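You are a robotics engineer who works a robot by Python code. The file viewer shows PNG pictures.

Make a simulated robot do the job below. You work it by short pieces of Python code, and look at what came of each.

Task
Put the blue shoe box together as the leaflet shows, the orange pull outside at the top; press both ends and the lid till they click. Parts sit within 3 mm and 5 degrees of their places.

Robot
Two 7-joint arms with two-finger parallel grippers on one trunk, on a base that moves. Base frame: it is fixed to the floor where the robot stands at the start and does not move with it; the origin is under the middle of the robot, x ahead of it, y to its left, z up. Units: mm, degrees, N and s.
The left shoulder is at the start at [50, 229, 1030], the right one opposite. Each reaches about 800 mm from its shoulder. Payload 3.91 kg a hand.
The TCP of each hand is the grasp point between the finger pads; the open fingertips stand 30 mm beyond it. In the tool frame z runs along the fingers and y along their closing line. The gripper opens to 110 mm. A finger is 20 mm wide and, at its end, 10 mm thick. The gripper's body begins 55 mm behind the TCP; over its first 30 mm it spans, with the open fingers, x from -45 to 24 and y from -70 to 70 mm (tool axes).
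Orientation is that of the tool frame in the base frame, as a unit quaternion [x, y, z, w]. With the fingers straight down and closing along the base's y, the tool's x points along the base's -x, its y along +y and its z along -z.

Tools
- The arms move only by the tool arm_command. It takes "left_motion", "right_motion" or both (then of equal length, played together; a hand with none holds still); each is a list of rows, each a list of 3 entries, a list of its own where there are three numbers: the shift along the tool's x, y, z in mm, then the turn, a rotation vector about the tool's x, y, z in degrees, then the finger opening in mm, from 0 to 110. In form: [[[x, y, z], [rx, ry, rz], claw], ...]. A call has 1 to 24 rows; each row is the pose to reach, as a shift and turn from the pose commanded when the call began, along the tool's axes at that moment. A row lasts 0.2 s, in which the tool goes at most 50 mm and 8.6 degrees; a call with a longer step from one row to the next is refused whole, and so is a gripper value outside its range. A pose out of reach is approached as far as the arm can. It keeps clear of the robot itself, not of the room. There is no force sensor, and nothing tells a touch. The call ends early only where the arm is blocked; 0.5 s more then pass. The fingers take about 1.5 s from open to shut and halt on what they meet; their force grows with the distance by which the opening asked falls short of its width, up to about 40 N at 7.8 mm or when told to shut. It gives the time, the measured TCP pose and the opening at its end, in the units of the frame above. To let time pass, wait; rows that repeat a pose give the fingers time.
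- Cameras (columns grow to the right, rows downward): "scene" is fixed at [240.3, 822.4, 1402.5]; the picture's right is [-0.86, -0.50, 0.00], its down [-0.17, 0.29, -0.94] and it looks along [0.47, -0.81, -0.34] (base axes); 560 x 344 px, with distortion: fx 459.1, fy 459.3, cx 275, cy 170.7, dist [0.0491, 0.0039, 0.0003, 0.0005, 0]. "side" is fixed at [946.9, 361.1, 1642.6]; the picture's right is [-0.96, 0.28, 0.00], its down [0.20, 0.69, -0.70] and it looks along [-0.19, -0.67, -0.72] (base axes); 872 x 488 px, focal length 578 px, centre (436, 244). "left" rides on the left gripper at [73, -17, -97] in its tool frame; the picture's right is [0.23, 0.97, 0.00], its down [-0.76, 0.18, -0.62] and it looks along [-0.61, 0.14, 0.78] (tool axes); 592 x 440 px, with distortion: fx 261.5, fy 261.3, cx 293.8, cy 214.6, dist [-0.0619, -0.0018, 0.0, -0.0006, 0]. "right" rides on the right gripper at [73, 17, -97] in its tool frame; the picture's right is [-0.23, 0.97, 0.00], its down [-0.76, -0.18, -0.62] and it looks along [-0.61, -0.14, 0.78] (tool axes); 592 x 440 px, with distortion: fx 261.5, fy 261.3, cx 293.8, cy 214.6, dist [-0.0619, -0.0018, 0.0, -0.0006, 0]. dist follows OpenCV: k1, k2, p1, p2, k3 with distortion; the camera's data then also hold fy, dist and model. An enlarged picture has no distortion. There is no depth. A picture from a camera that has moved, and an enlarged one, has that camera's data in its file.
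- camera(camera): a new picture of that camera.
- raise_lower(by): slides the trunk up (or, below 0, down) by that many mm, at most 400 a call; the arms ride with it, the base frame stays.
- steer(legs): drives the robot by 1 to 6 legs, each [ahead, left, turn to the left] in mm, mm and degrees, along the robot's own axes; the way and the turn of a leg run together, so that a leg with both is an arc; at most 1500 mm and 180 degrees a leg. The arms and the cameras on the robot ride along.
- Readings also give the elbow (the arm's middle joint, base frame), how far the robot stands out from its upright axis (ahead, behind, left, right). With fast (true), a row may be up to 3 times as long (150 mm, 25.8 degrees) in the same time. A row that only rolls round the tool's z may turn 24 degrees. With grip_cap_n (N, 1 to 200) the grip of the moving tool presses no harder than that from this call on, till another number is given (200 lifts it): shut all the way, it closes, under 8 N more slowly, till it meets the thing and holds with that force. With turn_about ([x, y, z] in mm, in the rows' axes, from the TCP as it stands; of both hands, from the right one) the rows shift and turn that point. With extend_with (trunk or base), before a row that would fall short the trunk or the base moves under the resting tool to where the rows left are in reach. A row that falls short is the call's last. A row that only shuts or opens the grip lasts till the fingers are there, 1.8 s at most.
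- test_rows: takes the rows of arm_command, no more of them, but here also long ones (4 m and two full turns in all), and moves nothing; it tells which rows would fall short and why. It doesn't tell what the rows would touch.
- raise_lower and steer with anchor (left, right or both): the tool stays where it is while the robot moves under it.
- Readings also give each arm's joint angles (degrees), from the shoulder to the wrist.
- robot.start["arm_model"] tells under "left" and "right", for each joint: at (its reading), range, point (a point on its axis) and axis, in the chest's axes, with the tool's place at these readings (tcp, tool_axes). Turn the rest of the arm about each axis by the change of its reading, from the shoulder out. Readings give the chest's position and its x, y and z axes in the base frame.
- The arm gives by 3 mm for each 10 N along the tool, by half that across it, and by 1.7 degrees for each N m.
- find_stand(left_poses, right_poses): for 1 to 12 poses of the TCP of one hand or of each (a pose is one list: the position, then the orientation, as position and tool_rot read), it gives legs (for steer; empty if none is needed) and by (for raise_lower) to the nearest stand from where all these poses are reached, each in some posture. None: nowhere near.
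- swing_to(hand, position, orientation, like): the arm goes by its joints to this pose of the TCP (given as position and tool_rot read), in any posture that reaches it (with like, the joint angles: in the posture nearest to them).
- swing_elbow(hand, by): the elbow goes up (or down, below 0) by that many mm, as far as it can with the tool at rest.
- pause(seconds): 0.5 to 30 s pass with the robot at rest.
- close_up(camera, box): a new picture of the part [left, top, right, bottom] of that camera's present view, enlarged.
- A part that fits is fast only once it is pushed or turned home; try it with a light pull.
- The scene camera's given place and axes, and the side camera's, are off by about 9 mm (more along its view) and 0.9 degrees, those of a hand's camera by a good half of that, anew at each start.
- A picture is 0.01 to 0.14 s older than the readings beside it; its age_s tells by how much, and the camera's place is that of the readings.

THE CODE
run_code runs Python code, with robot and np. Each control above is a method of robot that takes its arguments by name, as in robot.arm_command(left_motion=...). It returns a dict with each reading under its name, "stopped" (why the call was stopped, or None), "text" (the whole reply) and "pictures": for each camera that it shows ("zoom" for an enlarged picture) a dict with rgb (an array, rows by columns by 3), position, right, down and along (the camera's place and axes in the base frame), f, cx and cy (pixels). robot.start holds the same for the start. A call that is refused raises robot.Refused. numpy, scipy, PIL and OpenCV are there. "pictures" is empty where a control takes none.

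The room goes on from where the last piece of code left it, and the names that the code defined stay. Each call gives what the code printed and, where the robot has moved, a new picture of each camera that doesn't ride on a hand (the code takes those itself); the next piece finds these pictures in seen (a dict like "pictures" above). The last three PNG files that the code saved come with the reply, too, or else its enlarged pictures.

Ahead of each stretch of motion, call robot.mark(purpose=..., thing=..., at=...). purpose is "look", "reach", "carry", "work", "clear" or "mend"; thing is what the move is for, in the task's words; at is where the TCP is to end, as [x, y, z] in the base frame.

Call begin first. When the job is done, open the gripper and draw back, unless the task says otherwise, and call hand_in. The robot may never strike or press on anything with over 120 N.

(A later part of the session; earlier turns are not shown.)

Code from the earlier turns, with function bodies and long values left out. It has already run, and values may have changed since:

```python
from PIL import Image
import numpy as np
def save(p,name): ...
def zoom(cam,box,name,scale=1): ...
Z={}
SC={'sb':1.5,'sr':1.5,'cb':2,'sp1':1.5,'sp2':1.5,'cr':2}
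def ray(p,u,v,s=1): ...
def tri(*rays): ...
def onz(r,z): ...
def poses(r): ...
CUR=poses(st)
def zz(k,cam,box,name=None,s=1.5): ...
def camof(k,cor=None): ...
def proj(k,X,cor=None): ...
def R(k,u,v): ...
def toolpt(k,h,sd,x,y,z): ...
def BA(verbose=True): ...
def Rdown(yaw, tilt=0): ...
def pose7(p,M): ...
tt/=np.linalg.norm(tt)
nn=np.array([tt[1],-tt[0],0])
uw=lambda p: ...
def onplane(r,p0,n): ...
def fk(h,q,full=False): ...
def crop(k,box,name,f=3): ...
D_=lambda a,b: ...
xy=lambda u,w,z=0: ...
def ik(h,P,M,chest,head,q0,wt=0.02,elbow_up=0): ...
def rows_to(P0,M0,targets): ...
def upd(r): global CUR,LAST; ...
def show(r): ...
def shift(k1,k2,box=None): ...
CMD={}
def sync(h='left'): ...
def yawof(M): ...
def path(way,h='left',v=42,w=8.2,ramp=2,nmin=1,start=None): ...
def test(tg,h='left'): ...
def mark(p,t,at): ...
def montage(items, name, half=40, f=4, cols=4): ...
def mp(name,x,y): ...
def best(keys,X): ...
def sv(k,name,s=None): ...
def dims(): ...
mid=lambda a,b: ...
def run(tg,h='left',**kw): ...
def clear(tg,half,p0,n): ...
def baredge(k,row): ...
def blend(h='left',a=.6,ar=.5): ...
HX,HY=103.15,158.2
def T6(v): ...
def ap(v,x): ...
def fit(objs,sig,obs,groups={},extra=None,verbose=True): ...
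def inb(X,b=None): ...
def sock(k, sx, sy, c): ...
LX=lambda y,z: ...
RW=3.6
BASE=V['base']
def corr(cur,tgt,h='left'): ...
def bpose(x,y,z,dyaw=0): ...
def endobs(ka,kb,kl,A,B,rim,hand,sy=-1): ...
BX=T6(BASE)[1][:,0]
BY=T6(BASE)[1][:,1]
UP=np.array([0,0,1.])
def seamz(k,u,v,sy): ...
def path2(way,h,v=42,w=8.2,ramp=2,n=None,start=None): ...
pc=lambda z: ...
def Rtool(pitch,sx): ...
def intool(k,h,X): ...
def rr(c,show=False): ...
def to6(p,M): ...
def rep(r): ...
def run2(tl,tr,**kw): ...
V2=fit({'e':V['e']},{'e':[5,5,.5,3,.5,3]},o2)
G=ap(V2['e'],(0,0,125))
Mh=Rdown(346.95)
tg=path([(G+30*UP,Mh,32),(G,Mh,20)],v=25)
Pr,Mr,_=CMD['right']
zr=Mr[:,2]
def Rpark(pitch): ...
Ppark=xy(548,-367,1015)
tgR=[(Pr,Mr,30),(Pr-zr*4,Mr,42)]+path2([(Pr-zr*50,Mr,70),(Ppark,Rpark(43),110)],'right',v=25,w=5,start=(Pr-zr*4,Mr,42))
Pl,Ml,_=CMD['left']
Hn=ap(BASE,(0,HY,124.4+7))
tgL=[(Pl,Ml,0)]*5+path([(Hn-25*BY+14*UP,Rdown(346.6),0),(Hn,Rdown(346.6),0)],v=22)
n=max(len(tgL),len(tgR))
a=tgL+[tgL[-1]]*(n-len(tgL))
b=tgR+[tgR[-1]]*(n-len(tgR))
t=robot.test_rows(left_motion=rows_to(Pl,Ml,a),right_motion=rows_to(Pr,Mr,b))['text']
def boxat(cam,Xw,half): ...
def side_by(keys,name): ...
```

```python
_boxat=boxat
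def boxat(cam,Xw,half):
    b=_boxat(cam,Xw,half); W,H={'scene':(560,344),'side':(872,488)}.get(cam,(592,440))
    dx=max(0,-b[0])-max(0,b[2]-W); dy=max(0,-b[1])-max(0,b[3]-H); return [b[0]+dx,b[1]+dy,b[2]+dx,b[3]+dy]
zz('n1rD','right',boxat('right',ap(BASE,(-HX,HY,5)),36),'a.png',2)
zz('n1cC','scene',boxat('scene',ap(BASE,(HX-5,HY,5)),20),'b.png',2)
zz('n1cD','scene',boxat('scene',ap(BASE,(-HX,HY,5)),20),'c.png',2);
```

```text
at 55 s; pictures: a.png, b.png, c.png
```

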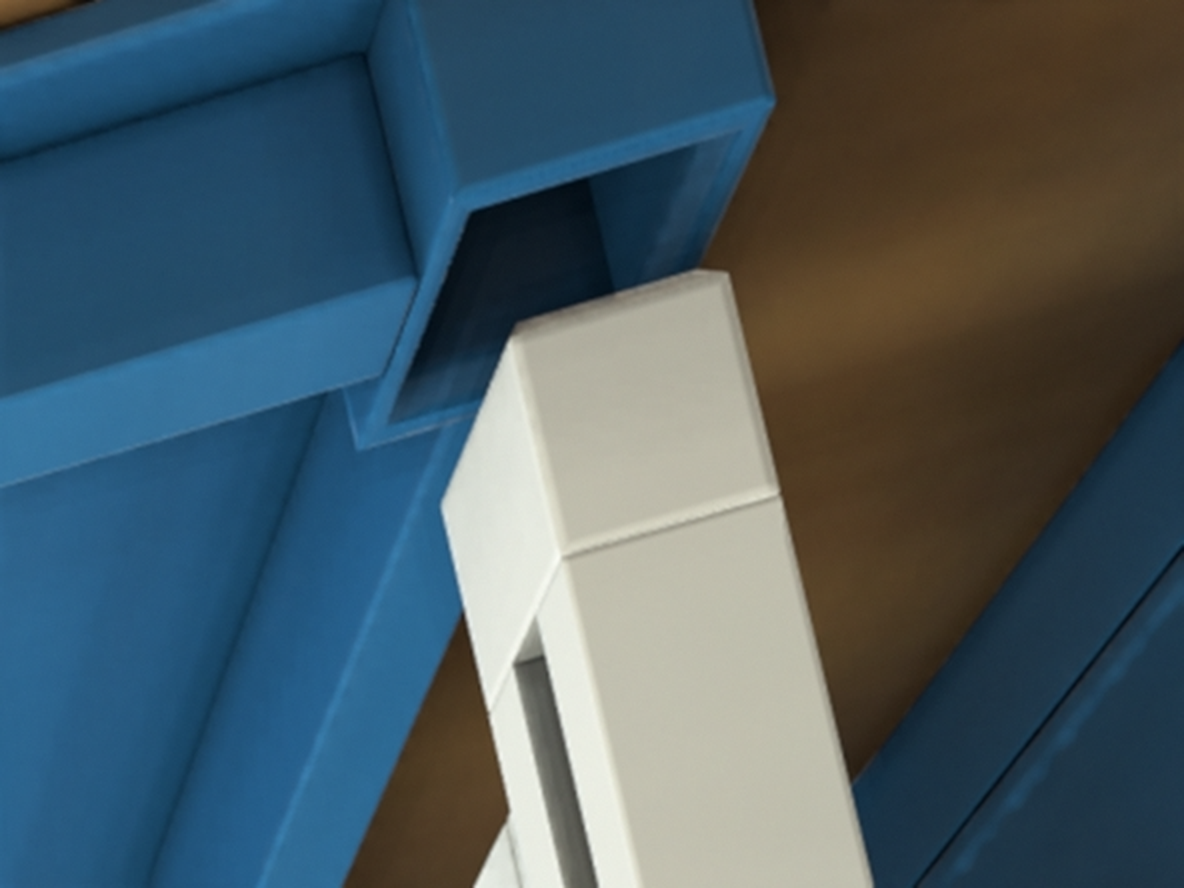

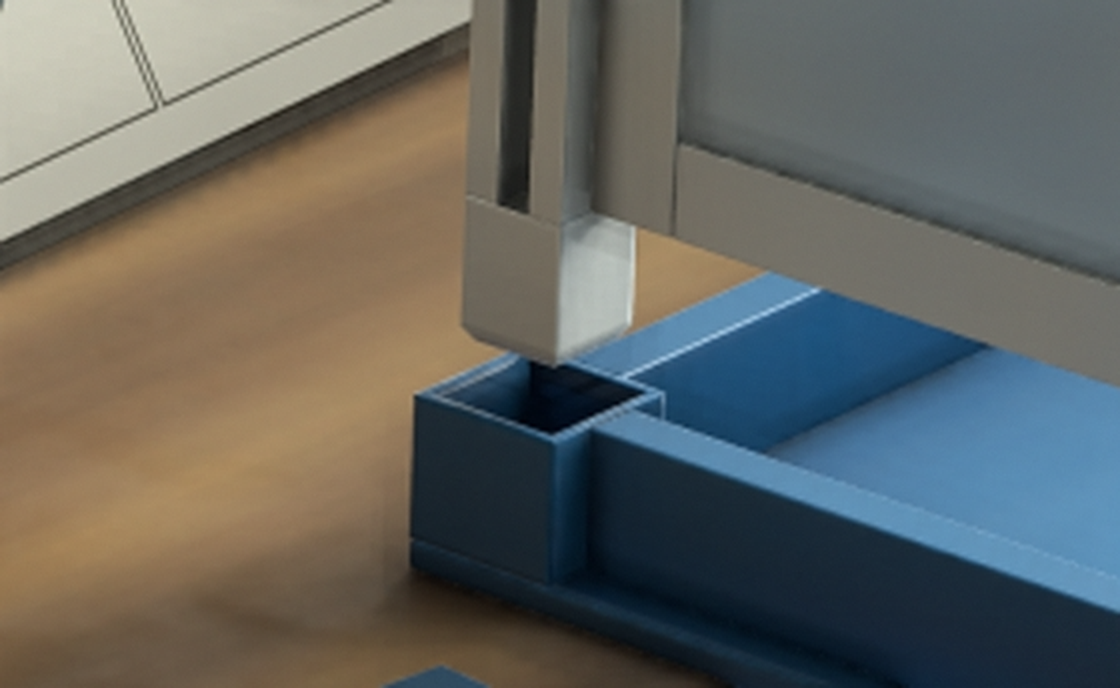

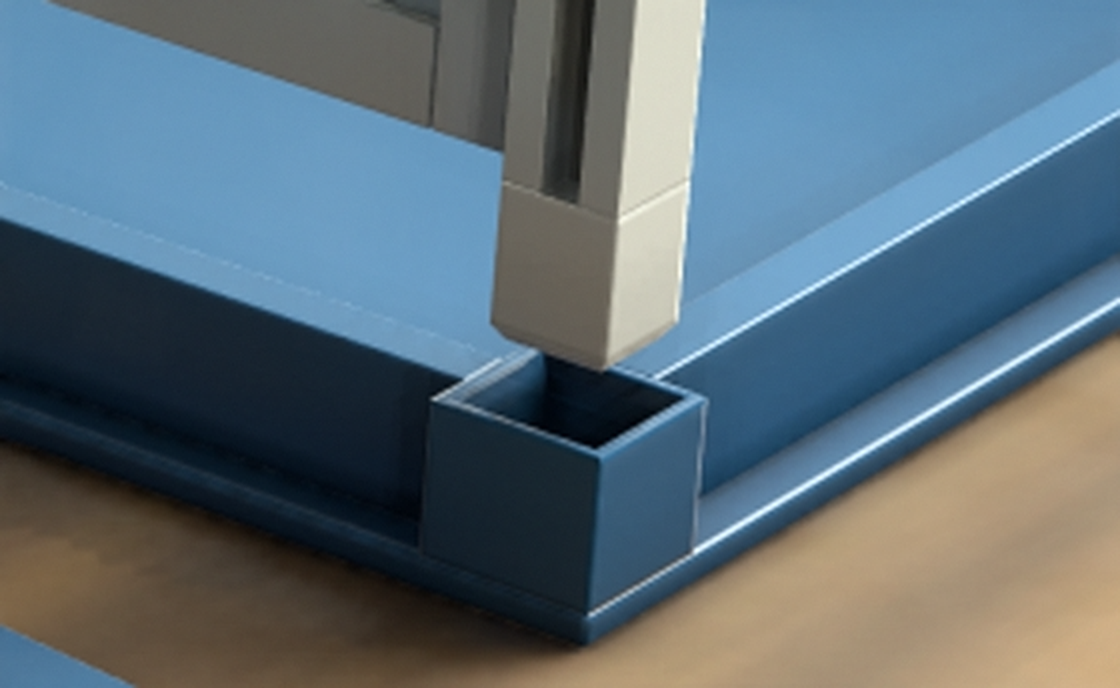

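```python
a_,b_=HX+10.3,HX-10.3; c_,d_=HY+10.3,HY-10.3
o=[('base','n1rD',775,103,(-a_,c_,0)),('base','n1rD',456,192,(-a_,d_,0)),('base','n1rD',359,449,(-b_,d_,0)),('e','n1rD',781,492,(-HX-7,7,18)),('e','n1rD',563,556,(-HX-7,-7,18)),('e','n1rD',491,713,(-HX+7,-7,18)),
('base','n1cC',415,396,(a_,c_,0)),('base','n1cC',556,440,(b_,c_,0)),('base','n1cC',666,393,(b_,d_,0)),('e','n1cC',467,196,(HX+7,7,18)),('e','n1cC',561,226,(HX-7,7,18)),
('base','n1cD',431,402,(-b_,c_,0)),('base','n1cD',599,459,(-a_,c_,0)),('base','n1cD',708,399,(-a_,d_,0)),('e','n1cD',502,183,(-HX+7,7,18)),('e','n1cD',617,219,(-HX-7,7,18)),('e','n1cD',691,180,(-HX-7,-7,18)),
('base','n1la',497,0,*LX(HY+RW,0)),('base','n1la',312,885,*LX(HY+RW,0))]
o+=[('e','n1la',*uv,*X_) for uv,X_ in zip([(543,12),(347,885),(558,2),(357,885),(856,2),(592,885),(985,2),(693,885)],[LX(2,18)]*2+[LX(2,30)]*2+[LX(2,138)]*2+[LX(-2,138)]*2)]
V=fit({'base':BASE,'e':bpose(0,HY,7)},{'base':[1,1,.01,.001,.001,.1],'e':[5,5,2,1,.5,2]},o,{'n1la':0,'n1rD':1,'n1cC':2,'n1cD':2})
for s_ in(1,-1): print(inb(ap(V['e'],(s_*HX,0,0)),V['base'])-[s_*HX,HY,0])
print('top',inb(ap(V['e'],(0,0,138)),V['base'])-[0,HY,0])
```

```text
base [680.26, -556.86, 820.8, 0.0, -0.0, -13.36] +- [0.85, 0.62, 0.01, 0.0, 0.0, 0.08]
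e [716.14, -403.12, 827.81, -0.08, 0.08, -13.2] +- [0.82, 0.62, 0.19, 0.18, 0.09, 0.1]
groups [0.0, -0.07, 0.21, -0.06, -0.26, 0.07, 0.07, 0.03, -0.01, -0.23, 0.17, -0.17, 0.02, -0.03, 0.07, -0.14, 0.17, 0.01] big []
[-0.6 -0.   6.9]
[-0.6 -0.6  7.2]
top [ -0.4  -0.1 145. ]
at 55 s; pictures: none, as the robot has not moved
```

```python
P,M,g=CMD['left']; d=0.4*BX+0.2*BY; Pseat=P+d-25*UP
mark('work','first end panel',Pseat)
run([(P+d-a*UP,M,0) for a in (3,7,12,18,24,29,33,35)])
zz('n2rD','right',boxat('right',ap(BASE,(-HX,HY,5)),36),'a.png',1)
zz('n2cC','scene',boxat('scene',ap(BASE,(HX-5,HY,5)),20),'b.png',1)
zz('n2cD','scene',boxat('scene',ap(BASE,(-HX,HY,5)),20),'c.png',1);
```

```text
t 57.2 pos [ 713.2 -402.3  926.8] err [-3.5  0.5  9.6] roterr [-0.01, -0.11, 0.31] gap 3.4 q [73.4, 93.9, -80.6, 124.1, -93.1, 83.4, 109.4] chest z 1146.9
at 57 s; pictures: scene, side, a.png, b.png, c.png
```

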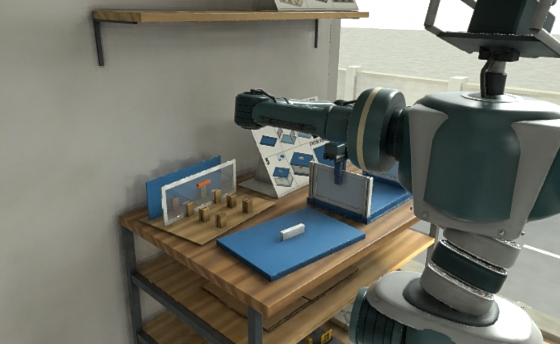

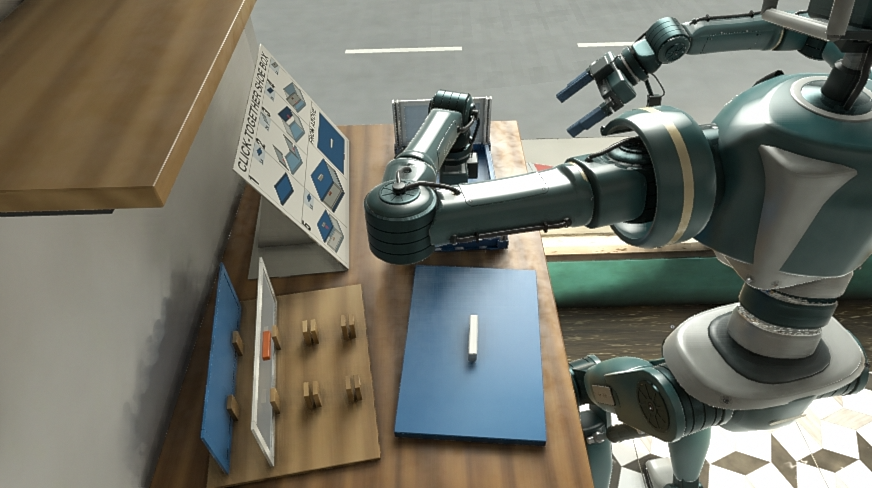

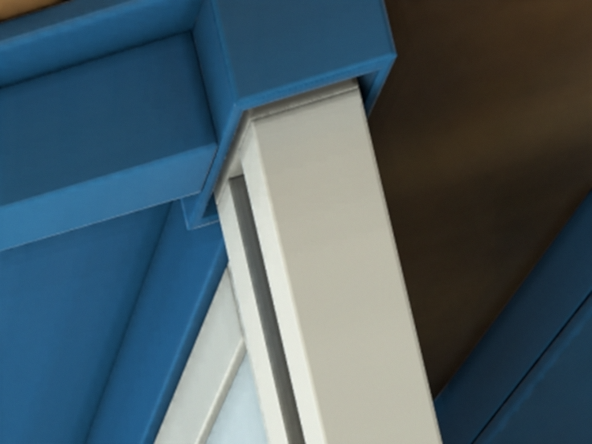

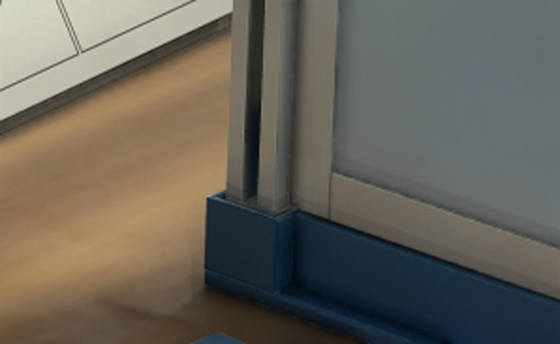

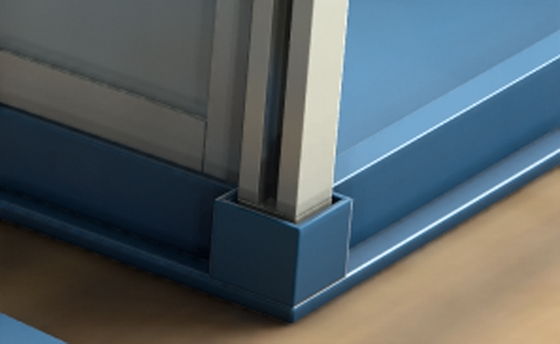

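```python
P,M,g=CMD['left']; Pseat=P+9.6*UP
run([(Pseat,M,0),(Pseat+4*UP,M,0)])
zz('n3rD','right',boxat('right',ap(BASE,(-HX,HY,5)),36),'a.png',1)
zz('n3cC','scene',boxat('scene',ap(BASE,(HX-5,HY,5)),20),'b.png',1)
zz('n3cD','scene',boxat('scene',ap(BASE,(-HX,HY,5)),20),'c.png',1)
print('socket',shift('n2cD','n3cD',(190,215,370,340)),'panel',shift('n2cD','n3cD',(100,60,360,190)))
```

```text
t 58.5 pos [ 716.3 -401.1  930.2] err [-0.4  1.7 -0.6] roterr [0.46, -0.05, 0.07] gap 3.4 q [73.7, 94.0, -79.9, 124.3, -92.4, 84.8, 109.3] chest z 1147.9
socket ((-9.024304199081215, -12.604464718882326), 0.5931881137424045) panel ((-7.343210537642989, -12.354264898051042), 0.478663723478592)
at 59 s; pictures: scene, side, a.png, b.png, c.png
```

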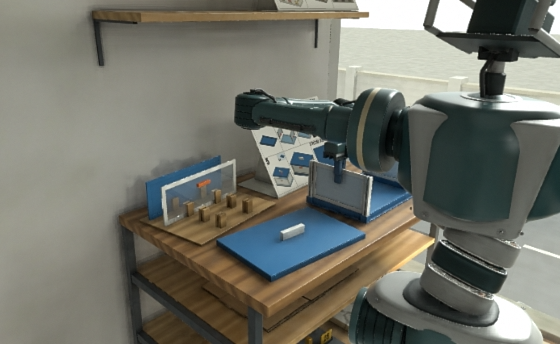

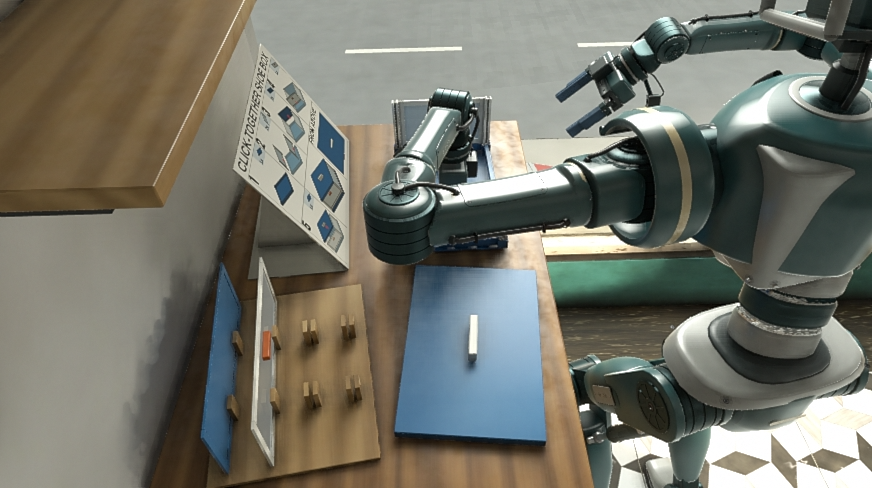

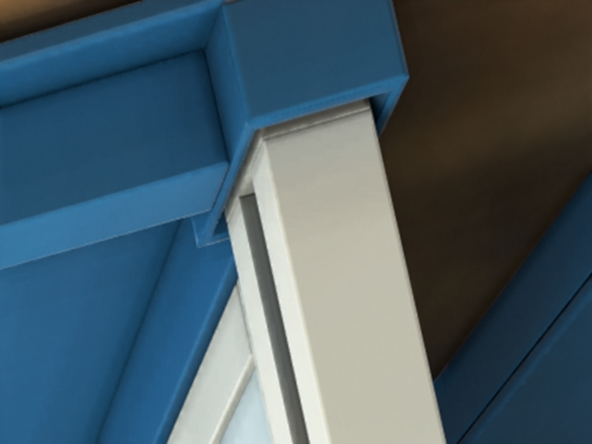

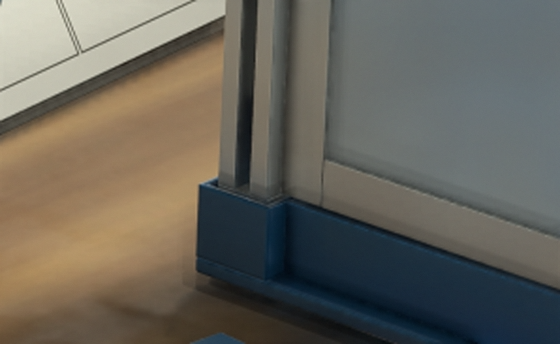

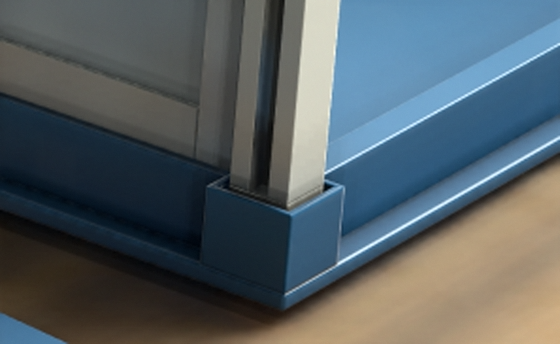

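```python
zz('wall','side',[130,250,260,488],'a.png',1.5)
print('table back edge',uw(onz(R('sall',228,728),798.6)),uw(onz(R('sall',348,330),798.6)))
Kc=mid('Kn','Kf'); GK=Kc+[0,0,-12]; YK=264.27
P,M,g=CMD['left']; Pseat=P-4*UP+[-.8,0,0]
rel=[(Pseat,M,0),(Pseat,M,16),(Pseat+10*UP,M,26)]
tg=rel+path([(Pseat+58*UP,M,34),(xy(900,-110,995),Rdown(312),36),(xy(1080,50,985),Rdown(272),36),(GK+[0,0,52],Rdown(YK),34),(GK+[0,0,25],Rdown(YK),30),(GK,Rdown(YK),20)],v=44,start=rel[-1])
print(len(tg),[uw(t[0]).round().tolist() for t in tg]); print(test(tg))
HK=ap(BASE,(HX,0,120+8+108))
carry=path([(GK+[0,0,50],Rdown(YK),0),(GK+[-25,3,132],Rdown(YK),0),(xy(980,40,1060),Rdown(262),0),(xy(905,-170,1060),Rdown(258),0),(HK,Rdown(256.6),0)],start=(GK,Rdown(YK),0),v=36)
print(len(carry),test(tg[::3]+[tg[-1]]+carry[::2]+[carry[-1]]))
```

```text
table back edge [1246.3  246.6  798.6] [1254.1 -310.1  798.6]
20 [[794.0, -210.0, 927.0], [794.0, -210.0, 927.0], [794.0, -210.0, 937.0], [794.0, -210.0, 951.0], [794.0, -210.0, 978.0], [812.0, -193.0, 991.0], [835.0, -171.0, 993.0], [858.0, -149.0, 994.0], [883.0, -126.0, 995.0], [910.0, -101.0, 995.0], [938.0, -72.0, 994.0], [967.0, -43.0, 993.0], [996.0, -14.0, 992.0], [1027.0, 14.0, 989.0], [1060.0, 38.0, 987.0], [1097.0, 58.0, 983.0], [1134.0, 75.0, 978.0], [1159.0, 85.0, 956.0], [1159.0, 85.0, 928.0], [1159.0, 85.0, 914.0]]
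every row is in reach
23 every row is in reach
at 59 s; pictures: scene, side, a.png
```

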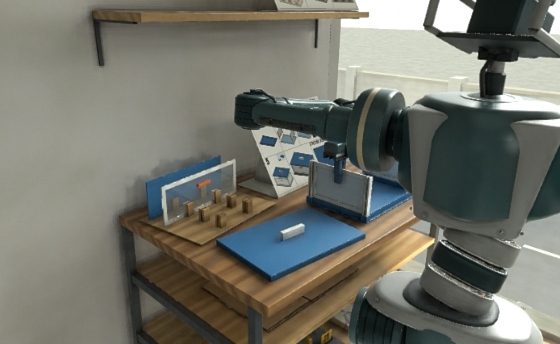

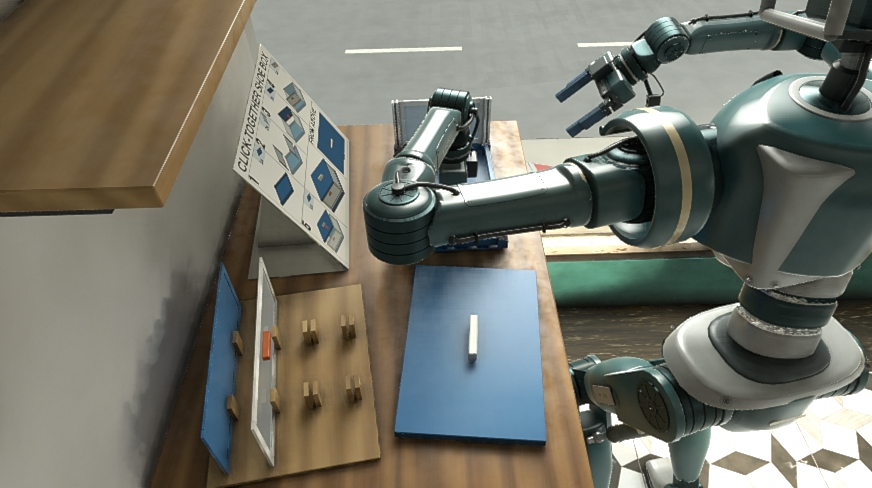

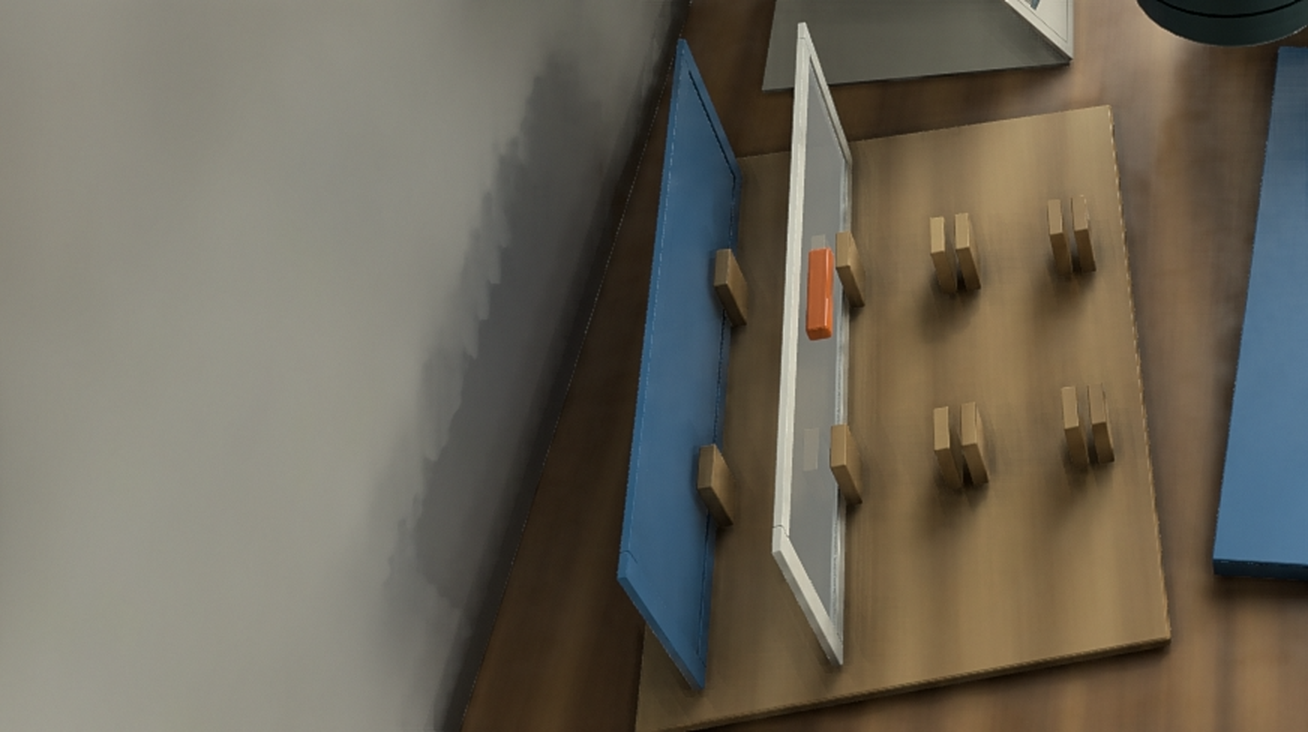

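```python
tg=rel+path([(Pseat+58*UP,M,34),(xy(900,-110,995),Rdown(312),36),(xy(1080,50,987),Rdown(272),36),(GK+[0,0,56],Rdown(YK),34)],v=46,start=rel[-1],ramp=1)
tg+=[(GK+a*UP,Rdown(YK),g_) for a,g_ in [(38,32),(16,26),(4,22),(0,20),(0,0)]]
print(len(tg))
mark('clear','first end panel',Pseat+58*UP)
Pr,Mr,_=CMD['right']
run2(tg[:3],[(Pr,Mr,110)])
mark('reach','blue back panel',GK)
run2(tg[3:],[(Pr,Mr,20)])
zz('k1s','side',[180,250,380,488],'a.png',1.5); zz('k1c','scene',[135,140,240,235],'b.png',2); zz('k1l','left',[190,100,410,280],'c.png',2);
```

```text
22
left t 60.5 uw [ 792.7 -209.7  937.5] err [-1.2  0.9  0.7] roterr [0.46, -0.05, 0.19] gap 26.3 q [74.0, 94.0, -78.8, 124.5, -91.7, 85.8, 109.6]
right t 60.5 uw [ 547.1 -369.2 1015. ] err [-1.5 -1.9  0. ] roterr [0.05, -0.3, -0.08] gap 108.6 q [88.2, 17.8, -88.6, 104.7, 78.8, -44.9, 13.5]
left t 65.1 uw [1156.8   86.8  914.8] err [-1.6  2.2  0.5] roterr [0.06, -0.41, 0.14] gap 3.0 q [83.4, 99.4, -102.3, 31.4, -73.5, 81.0, -72.8]
right t 65.1 uw [ 547.2 -368.9 1015. ] err [-1.3 -1.6  0. ] roterr [0.16, -0.31, -0.04] gap 19.8 q [88.2, 17.9, -88.5, 104.8, 79.0, -44.9, 13.5]
at 65 s; pictures: scene, side, a.png, b.png, c.png
```

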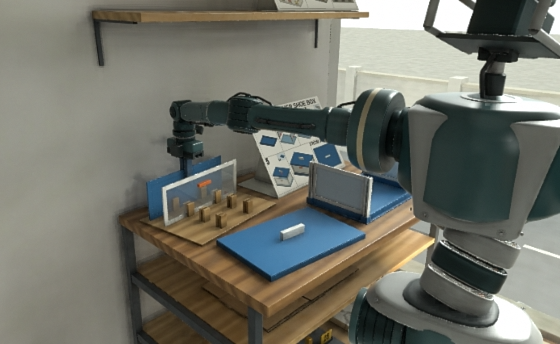

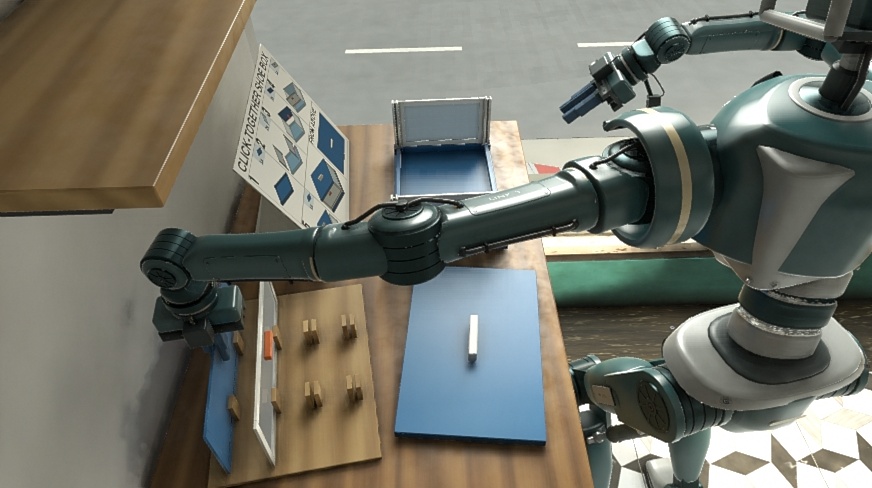

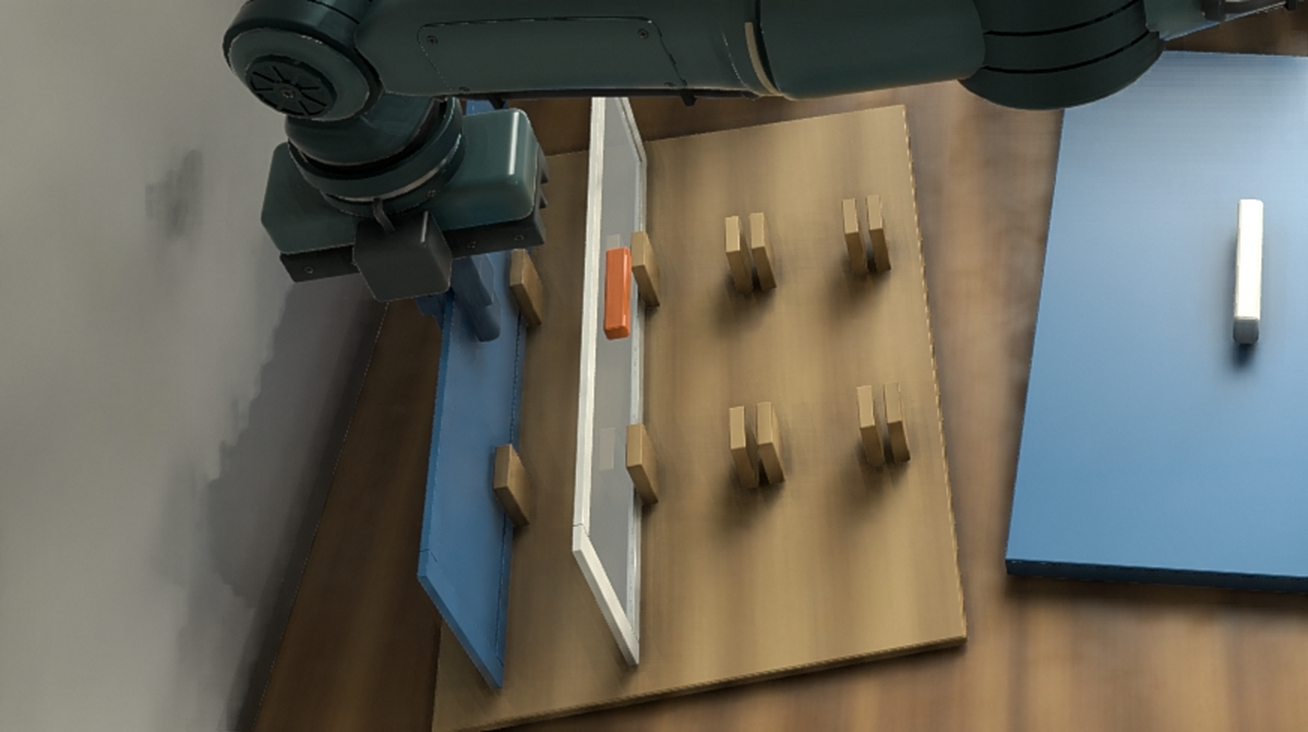

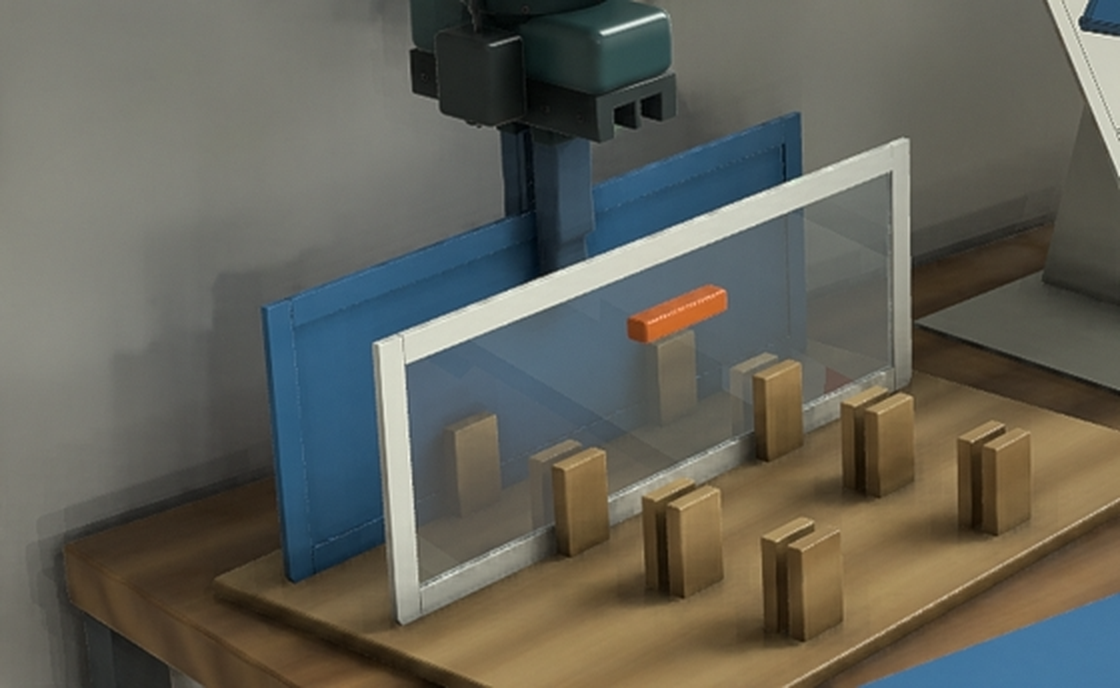

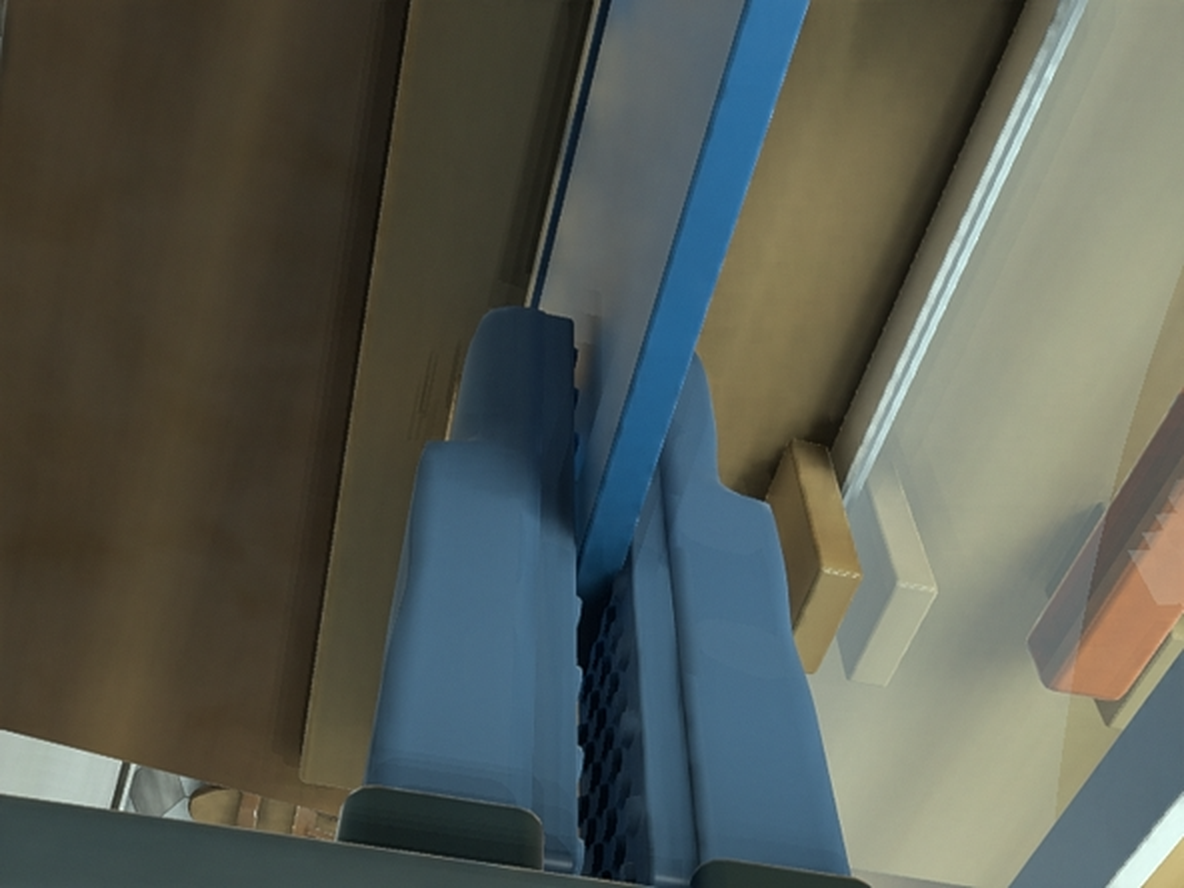

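```python
zz('pA','right',boxat('right',ap(BASE,(HX,-HY,118)),22),None,1); zz('pC','right',boxat('right',ap(BASE,(HX,HY,118)),22),None,1)
side_by(['pA','pC'],'a.png')
zz('pB','right',boxat('right',ap(BASE,(-HX,-HY,118)),30),None,1); zz('pD','right',boxat('right',ap(BASE,(-HX,HY,118)),30),None,1)
side_by(['pB','pD'],'b.png')
zz('pS','side',[380,90,510,163],'c.png',1.5);
```

```text
at 65 s; pictures: a.png, b.png, c.png
```

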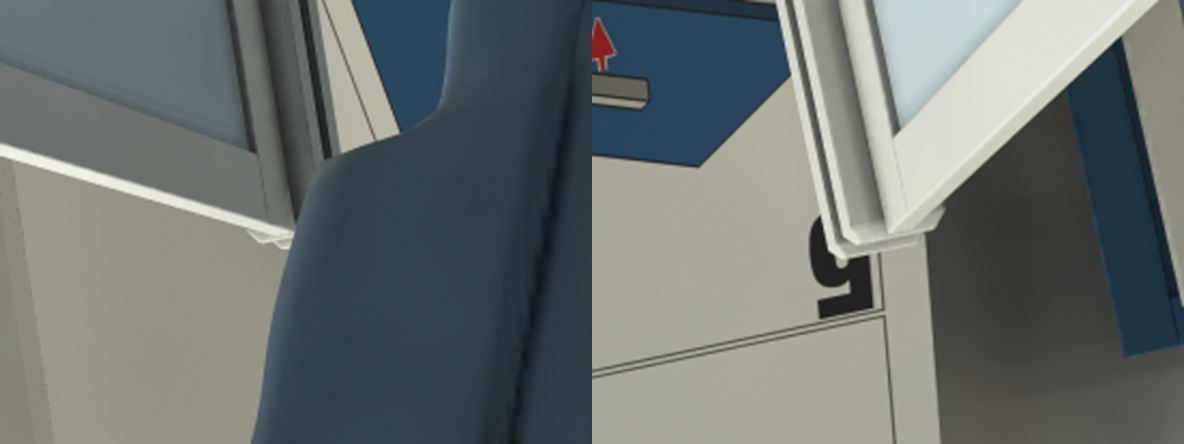

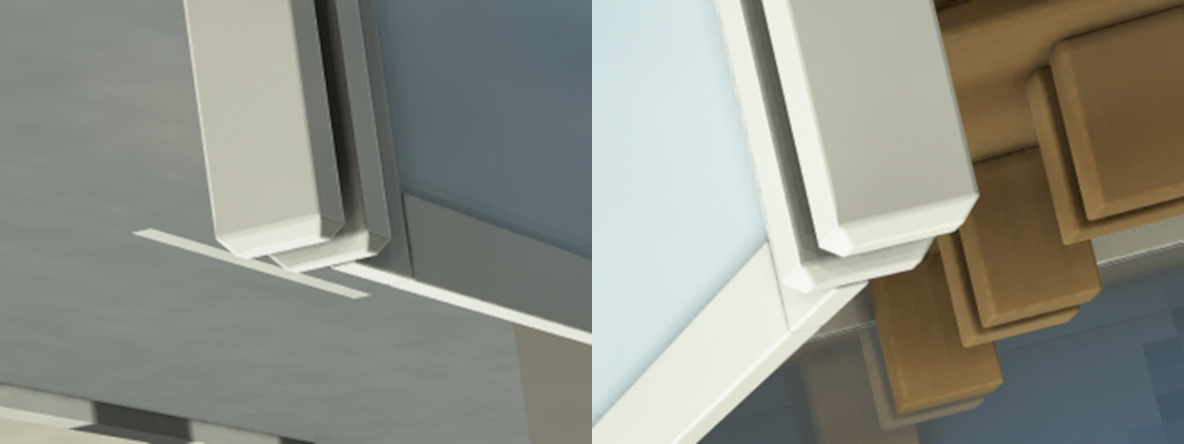

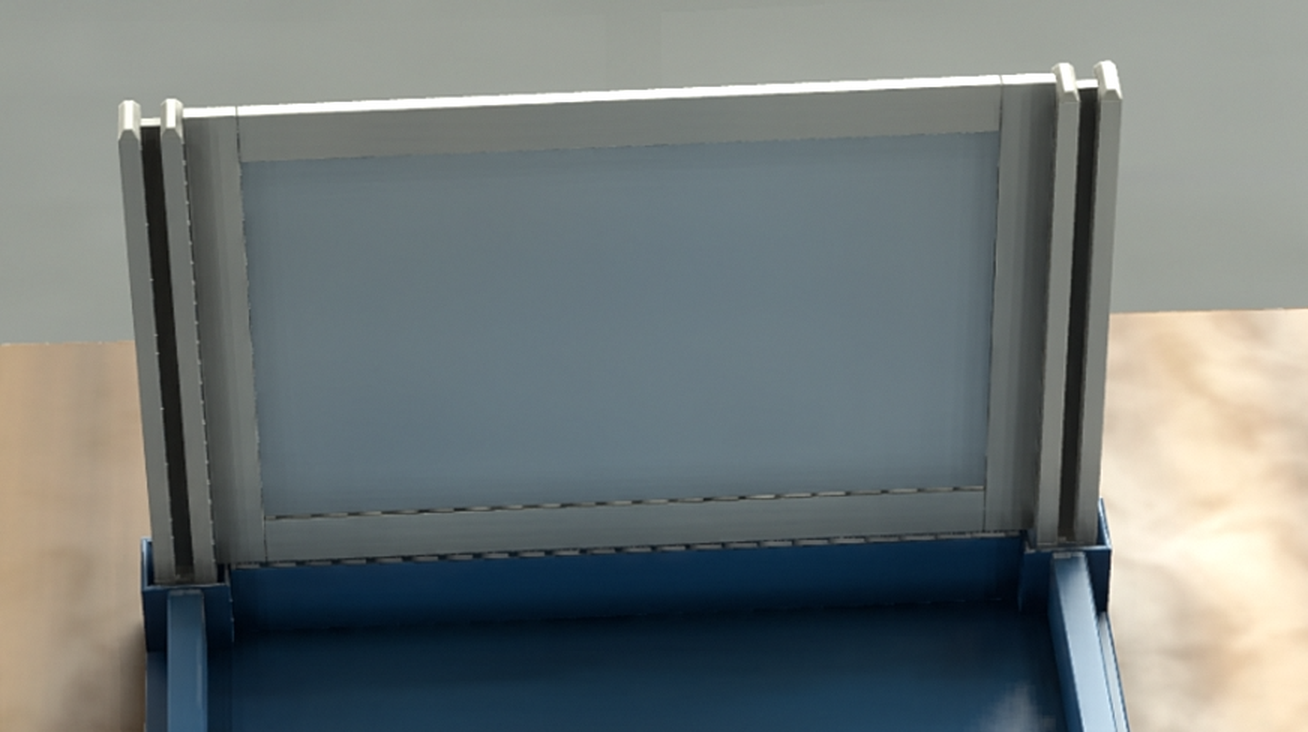

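```python
zz('pcC','scene',boxat('scene',ap(BASE,(HX-5,HY,5)),20),'a.png',2)
zz('pcD','scene',boxat('scene',ap(BASE,(-HX,HY,5)),20),'b.png',2)
zz('pcT','scene',[298,150,391,207],'c.png',2);
```

```text
at 65 s; pictures: a.png, b.png, c.png
```

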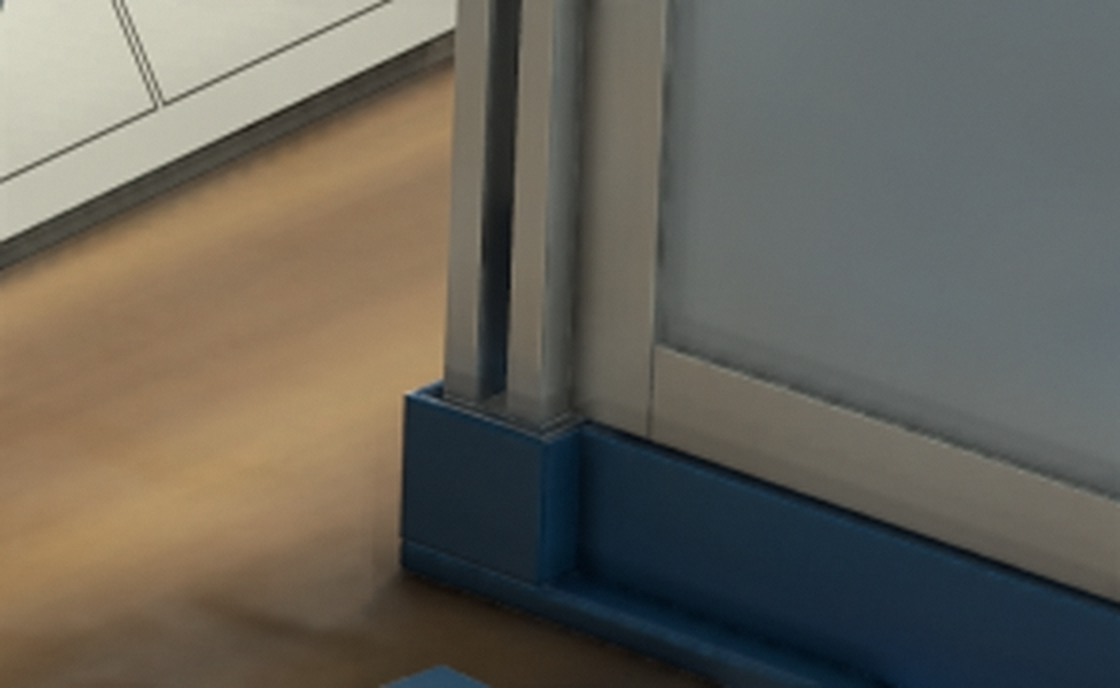

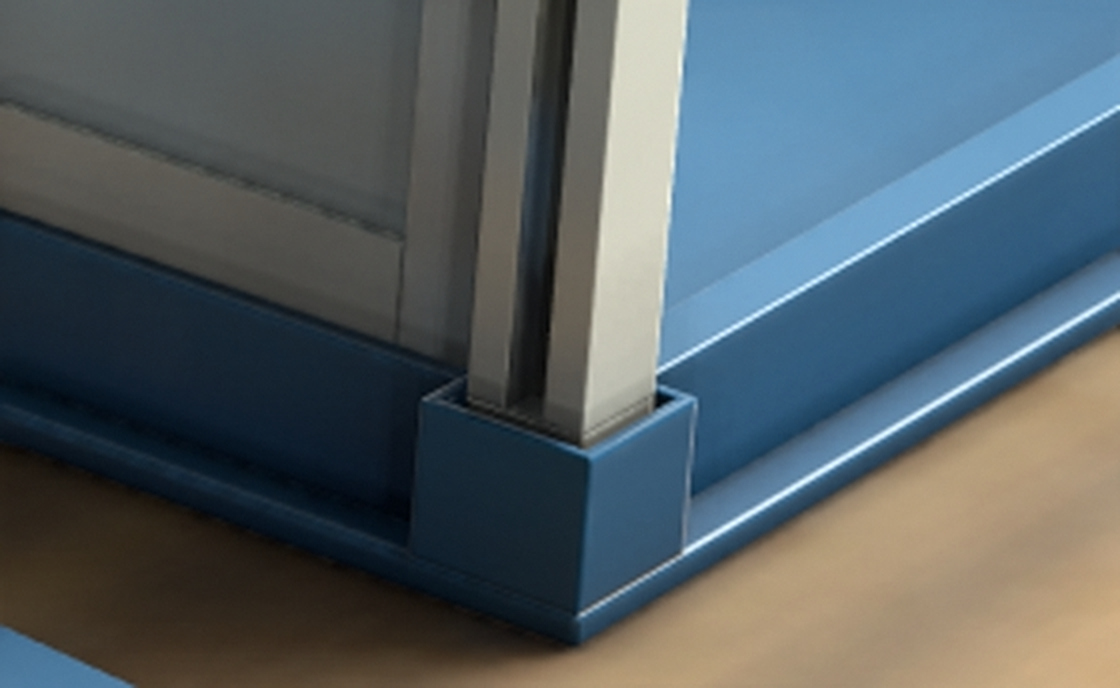

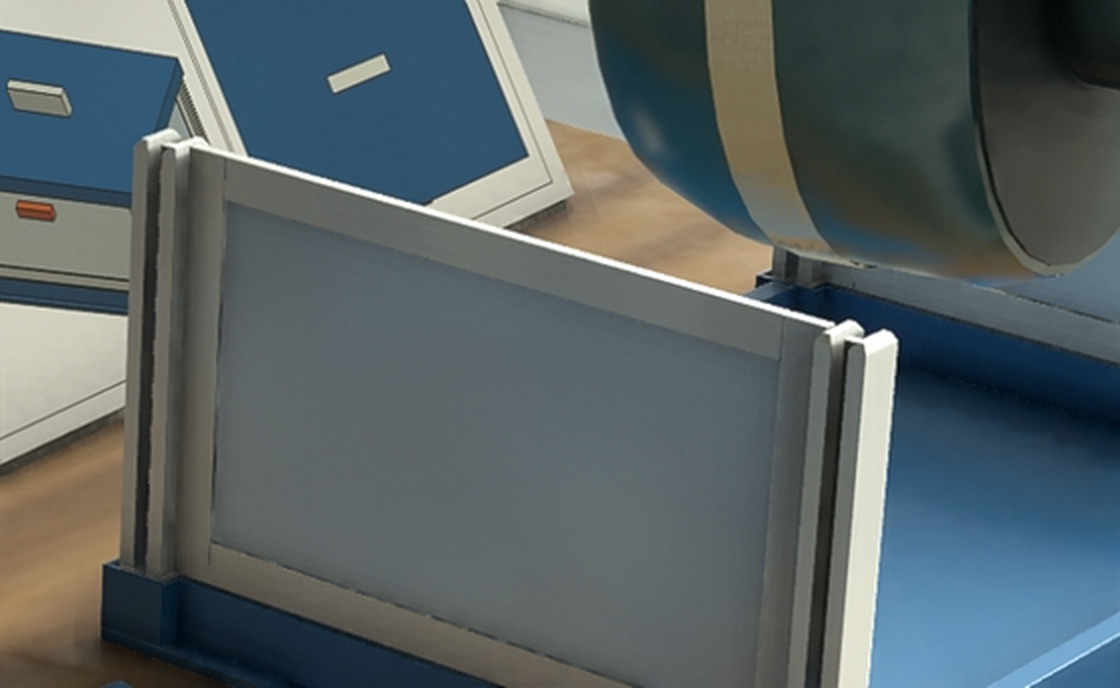

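```python
ob=[('base','pS',141,540,(a_,-c_,0)),('base','pS',142,588,(a_,-d_,0)),('base','pS',230,584,(b_,-d_,0)),('base','pS',1103,499,(-a_,-c_,0)),('base','pS',1111,548,(-a_,-d_,0)),
('base','pcC',405,396,(a_,c_,0)),('base','pcC',545,440,(b_,c_,0)),('base','pcD',421,401,(-b_,c_,0)),('base','pcD',589,458,(-a_,c_,0)),('base','pcD',698,399,(-a_,d_,0))]
V=fit({'base':BASE},{'base':[3,3,.01,.001,.001,1]},ob); BASE=V['base']; BX=T6(BASE)[1][:,0]; BY=T6(BASE)[1][:,1]
for k,u,v,y in [('pS',243,163,-HY+2),('pS',997,131,-HY+2),('pS',265,519,-HY+2),('pS',986,491,-HY+2),('pS',237,106,-HY-2),('pS',150,120,-HY-1.5),('pS',1088,81,-HY-1.5),('pS',128,101,-HY-5.5),('pS',172,99,-HY-5.5),('pcT',227,202,HY+2),('pcT',779,360,HY+2),('pcT',212,542,HY+2)]:
    print(k,inb(onplane(R(k,u,v),ap(BASE,(0,y,0)),BY)))
for k,u,v,x in [('pC',300,137,84),('pA',256,153,84),('pB',403,193,-84),('pD',176,242,-84)]: print(k,inb(onplane(R(k,u,v),ap(BASE,(x,0,0)),BX)))
blend('left',.6,.5); Pg,Mg_,_=CMD['left']
HK=ap(BASE,(HX,0,121+8+108.3)); YL=BASE[5]+270
carry=path([(Pg+[0,0,50],Mg_,0),(Pg+[-25,3,136],Mg_,0),(xy(990,45,1060),Rdown(262),0),(xy(908,-170,1062),Rdown(258),0),(HK+[4,15,4],Rdown(YL),0),(HK,Rdown(YL),0)],v=34)
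print(len(carry),[uw(t[0]).round().tolist() for t in carry],test(carry))
```

```text
base [680.77, -556.41, 820.79, 0.0, -0.0, -13.24] +- [0.09, 0.19, 0.01, 0.0, 0.0, 0.03]
groups [] big [('base', 'pS', 141, 540, [0.09, -0.95]), ('base', 'pS', 1103, 499, [0.05, -0.83])]
pS [  83.4 -156.2  107.8]
pS [ -83.2 -156.2  108.1]
pS [  83.8 -156.2   12.2]
pS [ -84.1 -156.2   11.6]
pS [  84.  -160.2  119.7]
pS [ 103.2 -159.7  117.4]
pS [-103.3 -159.7  117.6]
pS [ 107.9 -163.7  119.9]
pS [  98.2 -163.7  119.9]
pcT [ 83.3 160.2 107.8]
pcT [-83.7 160.2 108.9]
pcT [ 83.4 160.2  12.6]
pC [ 84.  155.3 108.2]
pA [  84.  -157.8  108.2]
pB [ -84.  -156.9  109. ]
pD [-84.  155.5 109.3]
24 [[1158.0, 86.0, 926.0], [1158.0, 86.0, 948.0], [1157.0, 86.0, 981.0], [1151.0, 86.0, 1013.0], [1139.0, 84.0, 1044.0], [1111.0, 77.0, 1054.0], [1079.0, 69.0, 1057.0], [1047.0, 60.0, 1058.0], [1015.0, 52.0, 1059.0], [984.0, 43.0, 1060.0], [959.0, 21.0, 1061.0], [944.0, -8.0, 1061.0], [933.0, -39.0, 1061.0], [925.0, -71.0, 1062.0], [918.0, -103.0, 1062.0], [913.0, -136.0, 1062.0], [908.0, -168.0, 1062.0], [904.0, -201.0, 1062.0], [903.0, -234.0, 1062.0], [902.0, -267.0, 1062.0], [902.0, -300.0, 1062.0], [902.0, -333.0, 1062.0], [902.0, -355.0, 1061.0], [902.0, -365.0, 1058.0]] every row is in reach
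at 65 s; pictures: scene, side
```

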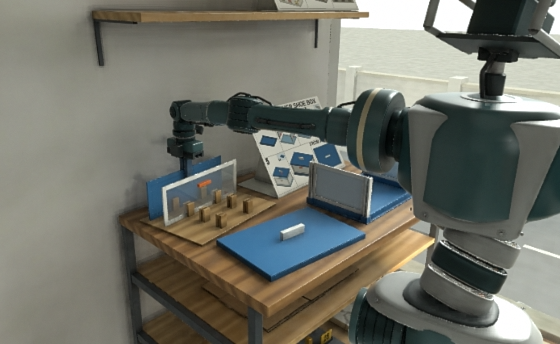

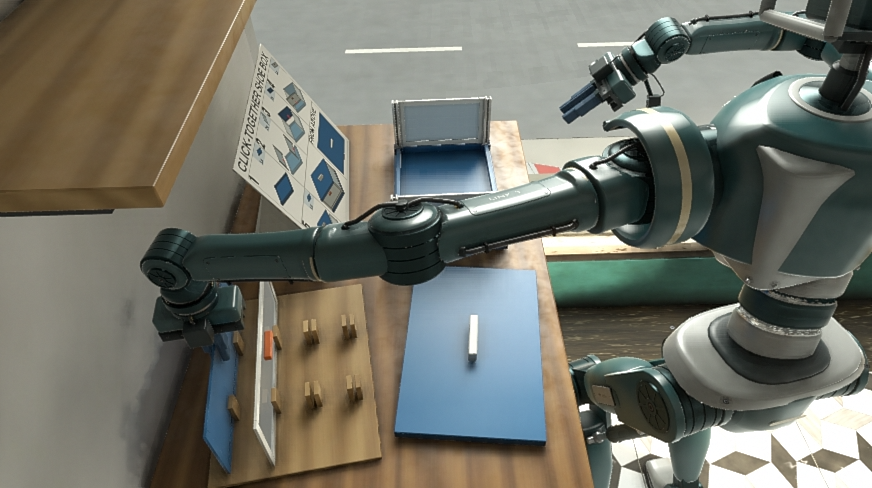

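```python
carry=path([(Pg+[0,0,50],Mg_,0),(Pg+[-25,3,136],Mg_,0),(xy(990,45,1060),Rdown(262),0),(xy(908,-170,1062),Rdown(258),0),(HK+[4,15,4],Rdown(YL),0),(HK,Rdown(YL),0)],v=31)
print(len(carry))
mark('carry','blue back panel',HK-129*UP)
Pr,Mr,_=CMD['right']
run(carry[:4]); zz('k2l','left',[190,100,410,280],None,2); print([baredge('k1l',r_) for r_ in (10,80,150)],[baredge('k2l',r_) for r_ in (10,80,150)])
if CUR['left'][2]>2:
    run2(carry[4:],[(Pr,Mr,0)])
zz('qA','right',boxat('right',ap(BASE,(HX,-HY,124)),22),None,1); zz('qC','right',boxat('right',ap(BASE,(HX,HY,124)),22),None,1)
side_by(['qA','qC'],'a.png')
zz('qS','side',[350,60,495,200],'b.png',1.5); zz('qT','scene',[285,110,378,185],'c.png',2);
```

```text
26
t 66.3 pos [1136.5 -205.  1006.7] err [-0.9  1.1  1.8] roterr [0.11, -0.13, 0.23] gap 3.0 q [78.2, 101.8, -68.8, 34.7, -96.9, 97.3, -70.5] chest z 1144.5
[np.float64(400.94), np.float64(347.25), np.float64(326.24)] [np.float64(429.74), np.float64(404.22), np.float64(325.81)]
left t 71.2 uw [ 903.  -365.5 1056.9] err [ 1.2 -0.4 -1.2] roterr [0.18, 0.14, 0.41] gap 3.0 q [82.8, 61.4, -58.2, 71.8, -101.8, 113.1, -3.8]
right t 71.2 uw [ 547.4 -369.  1015.2] err [-1.1 -1.7  0.2] roterr [0.05, -0.3, -0.08] gap 0.0 q [88.4, 17.8, -88.4, 104.7, 79.1, -45.1, 13.5]
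at 71 s; pictures: scene, side, a.png, b.png, c.png
```

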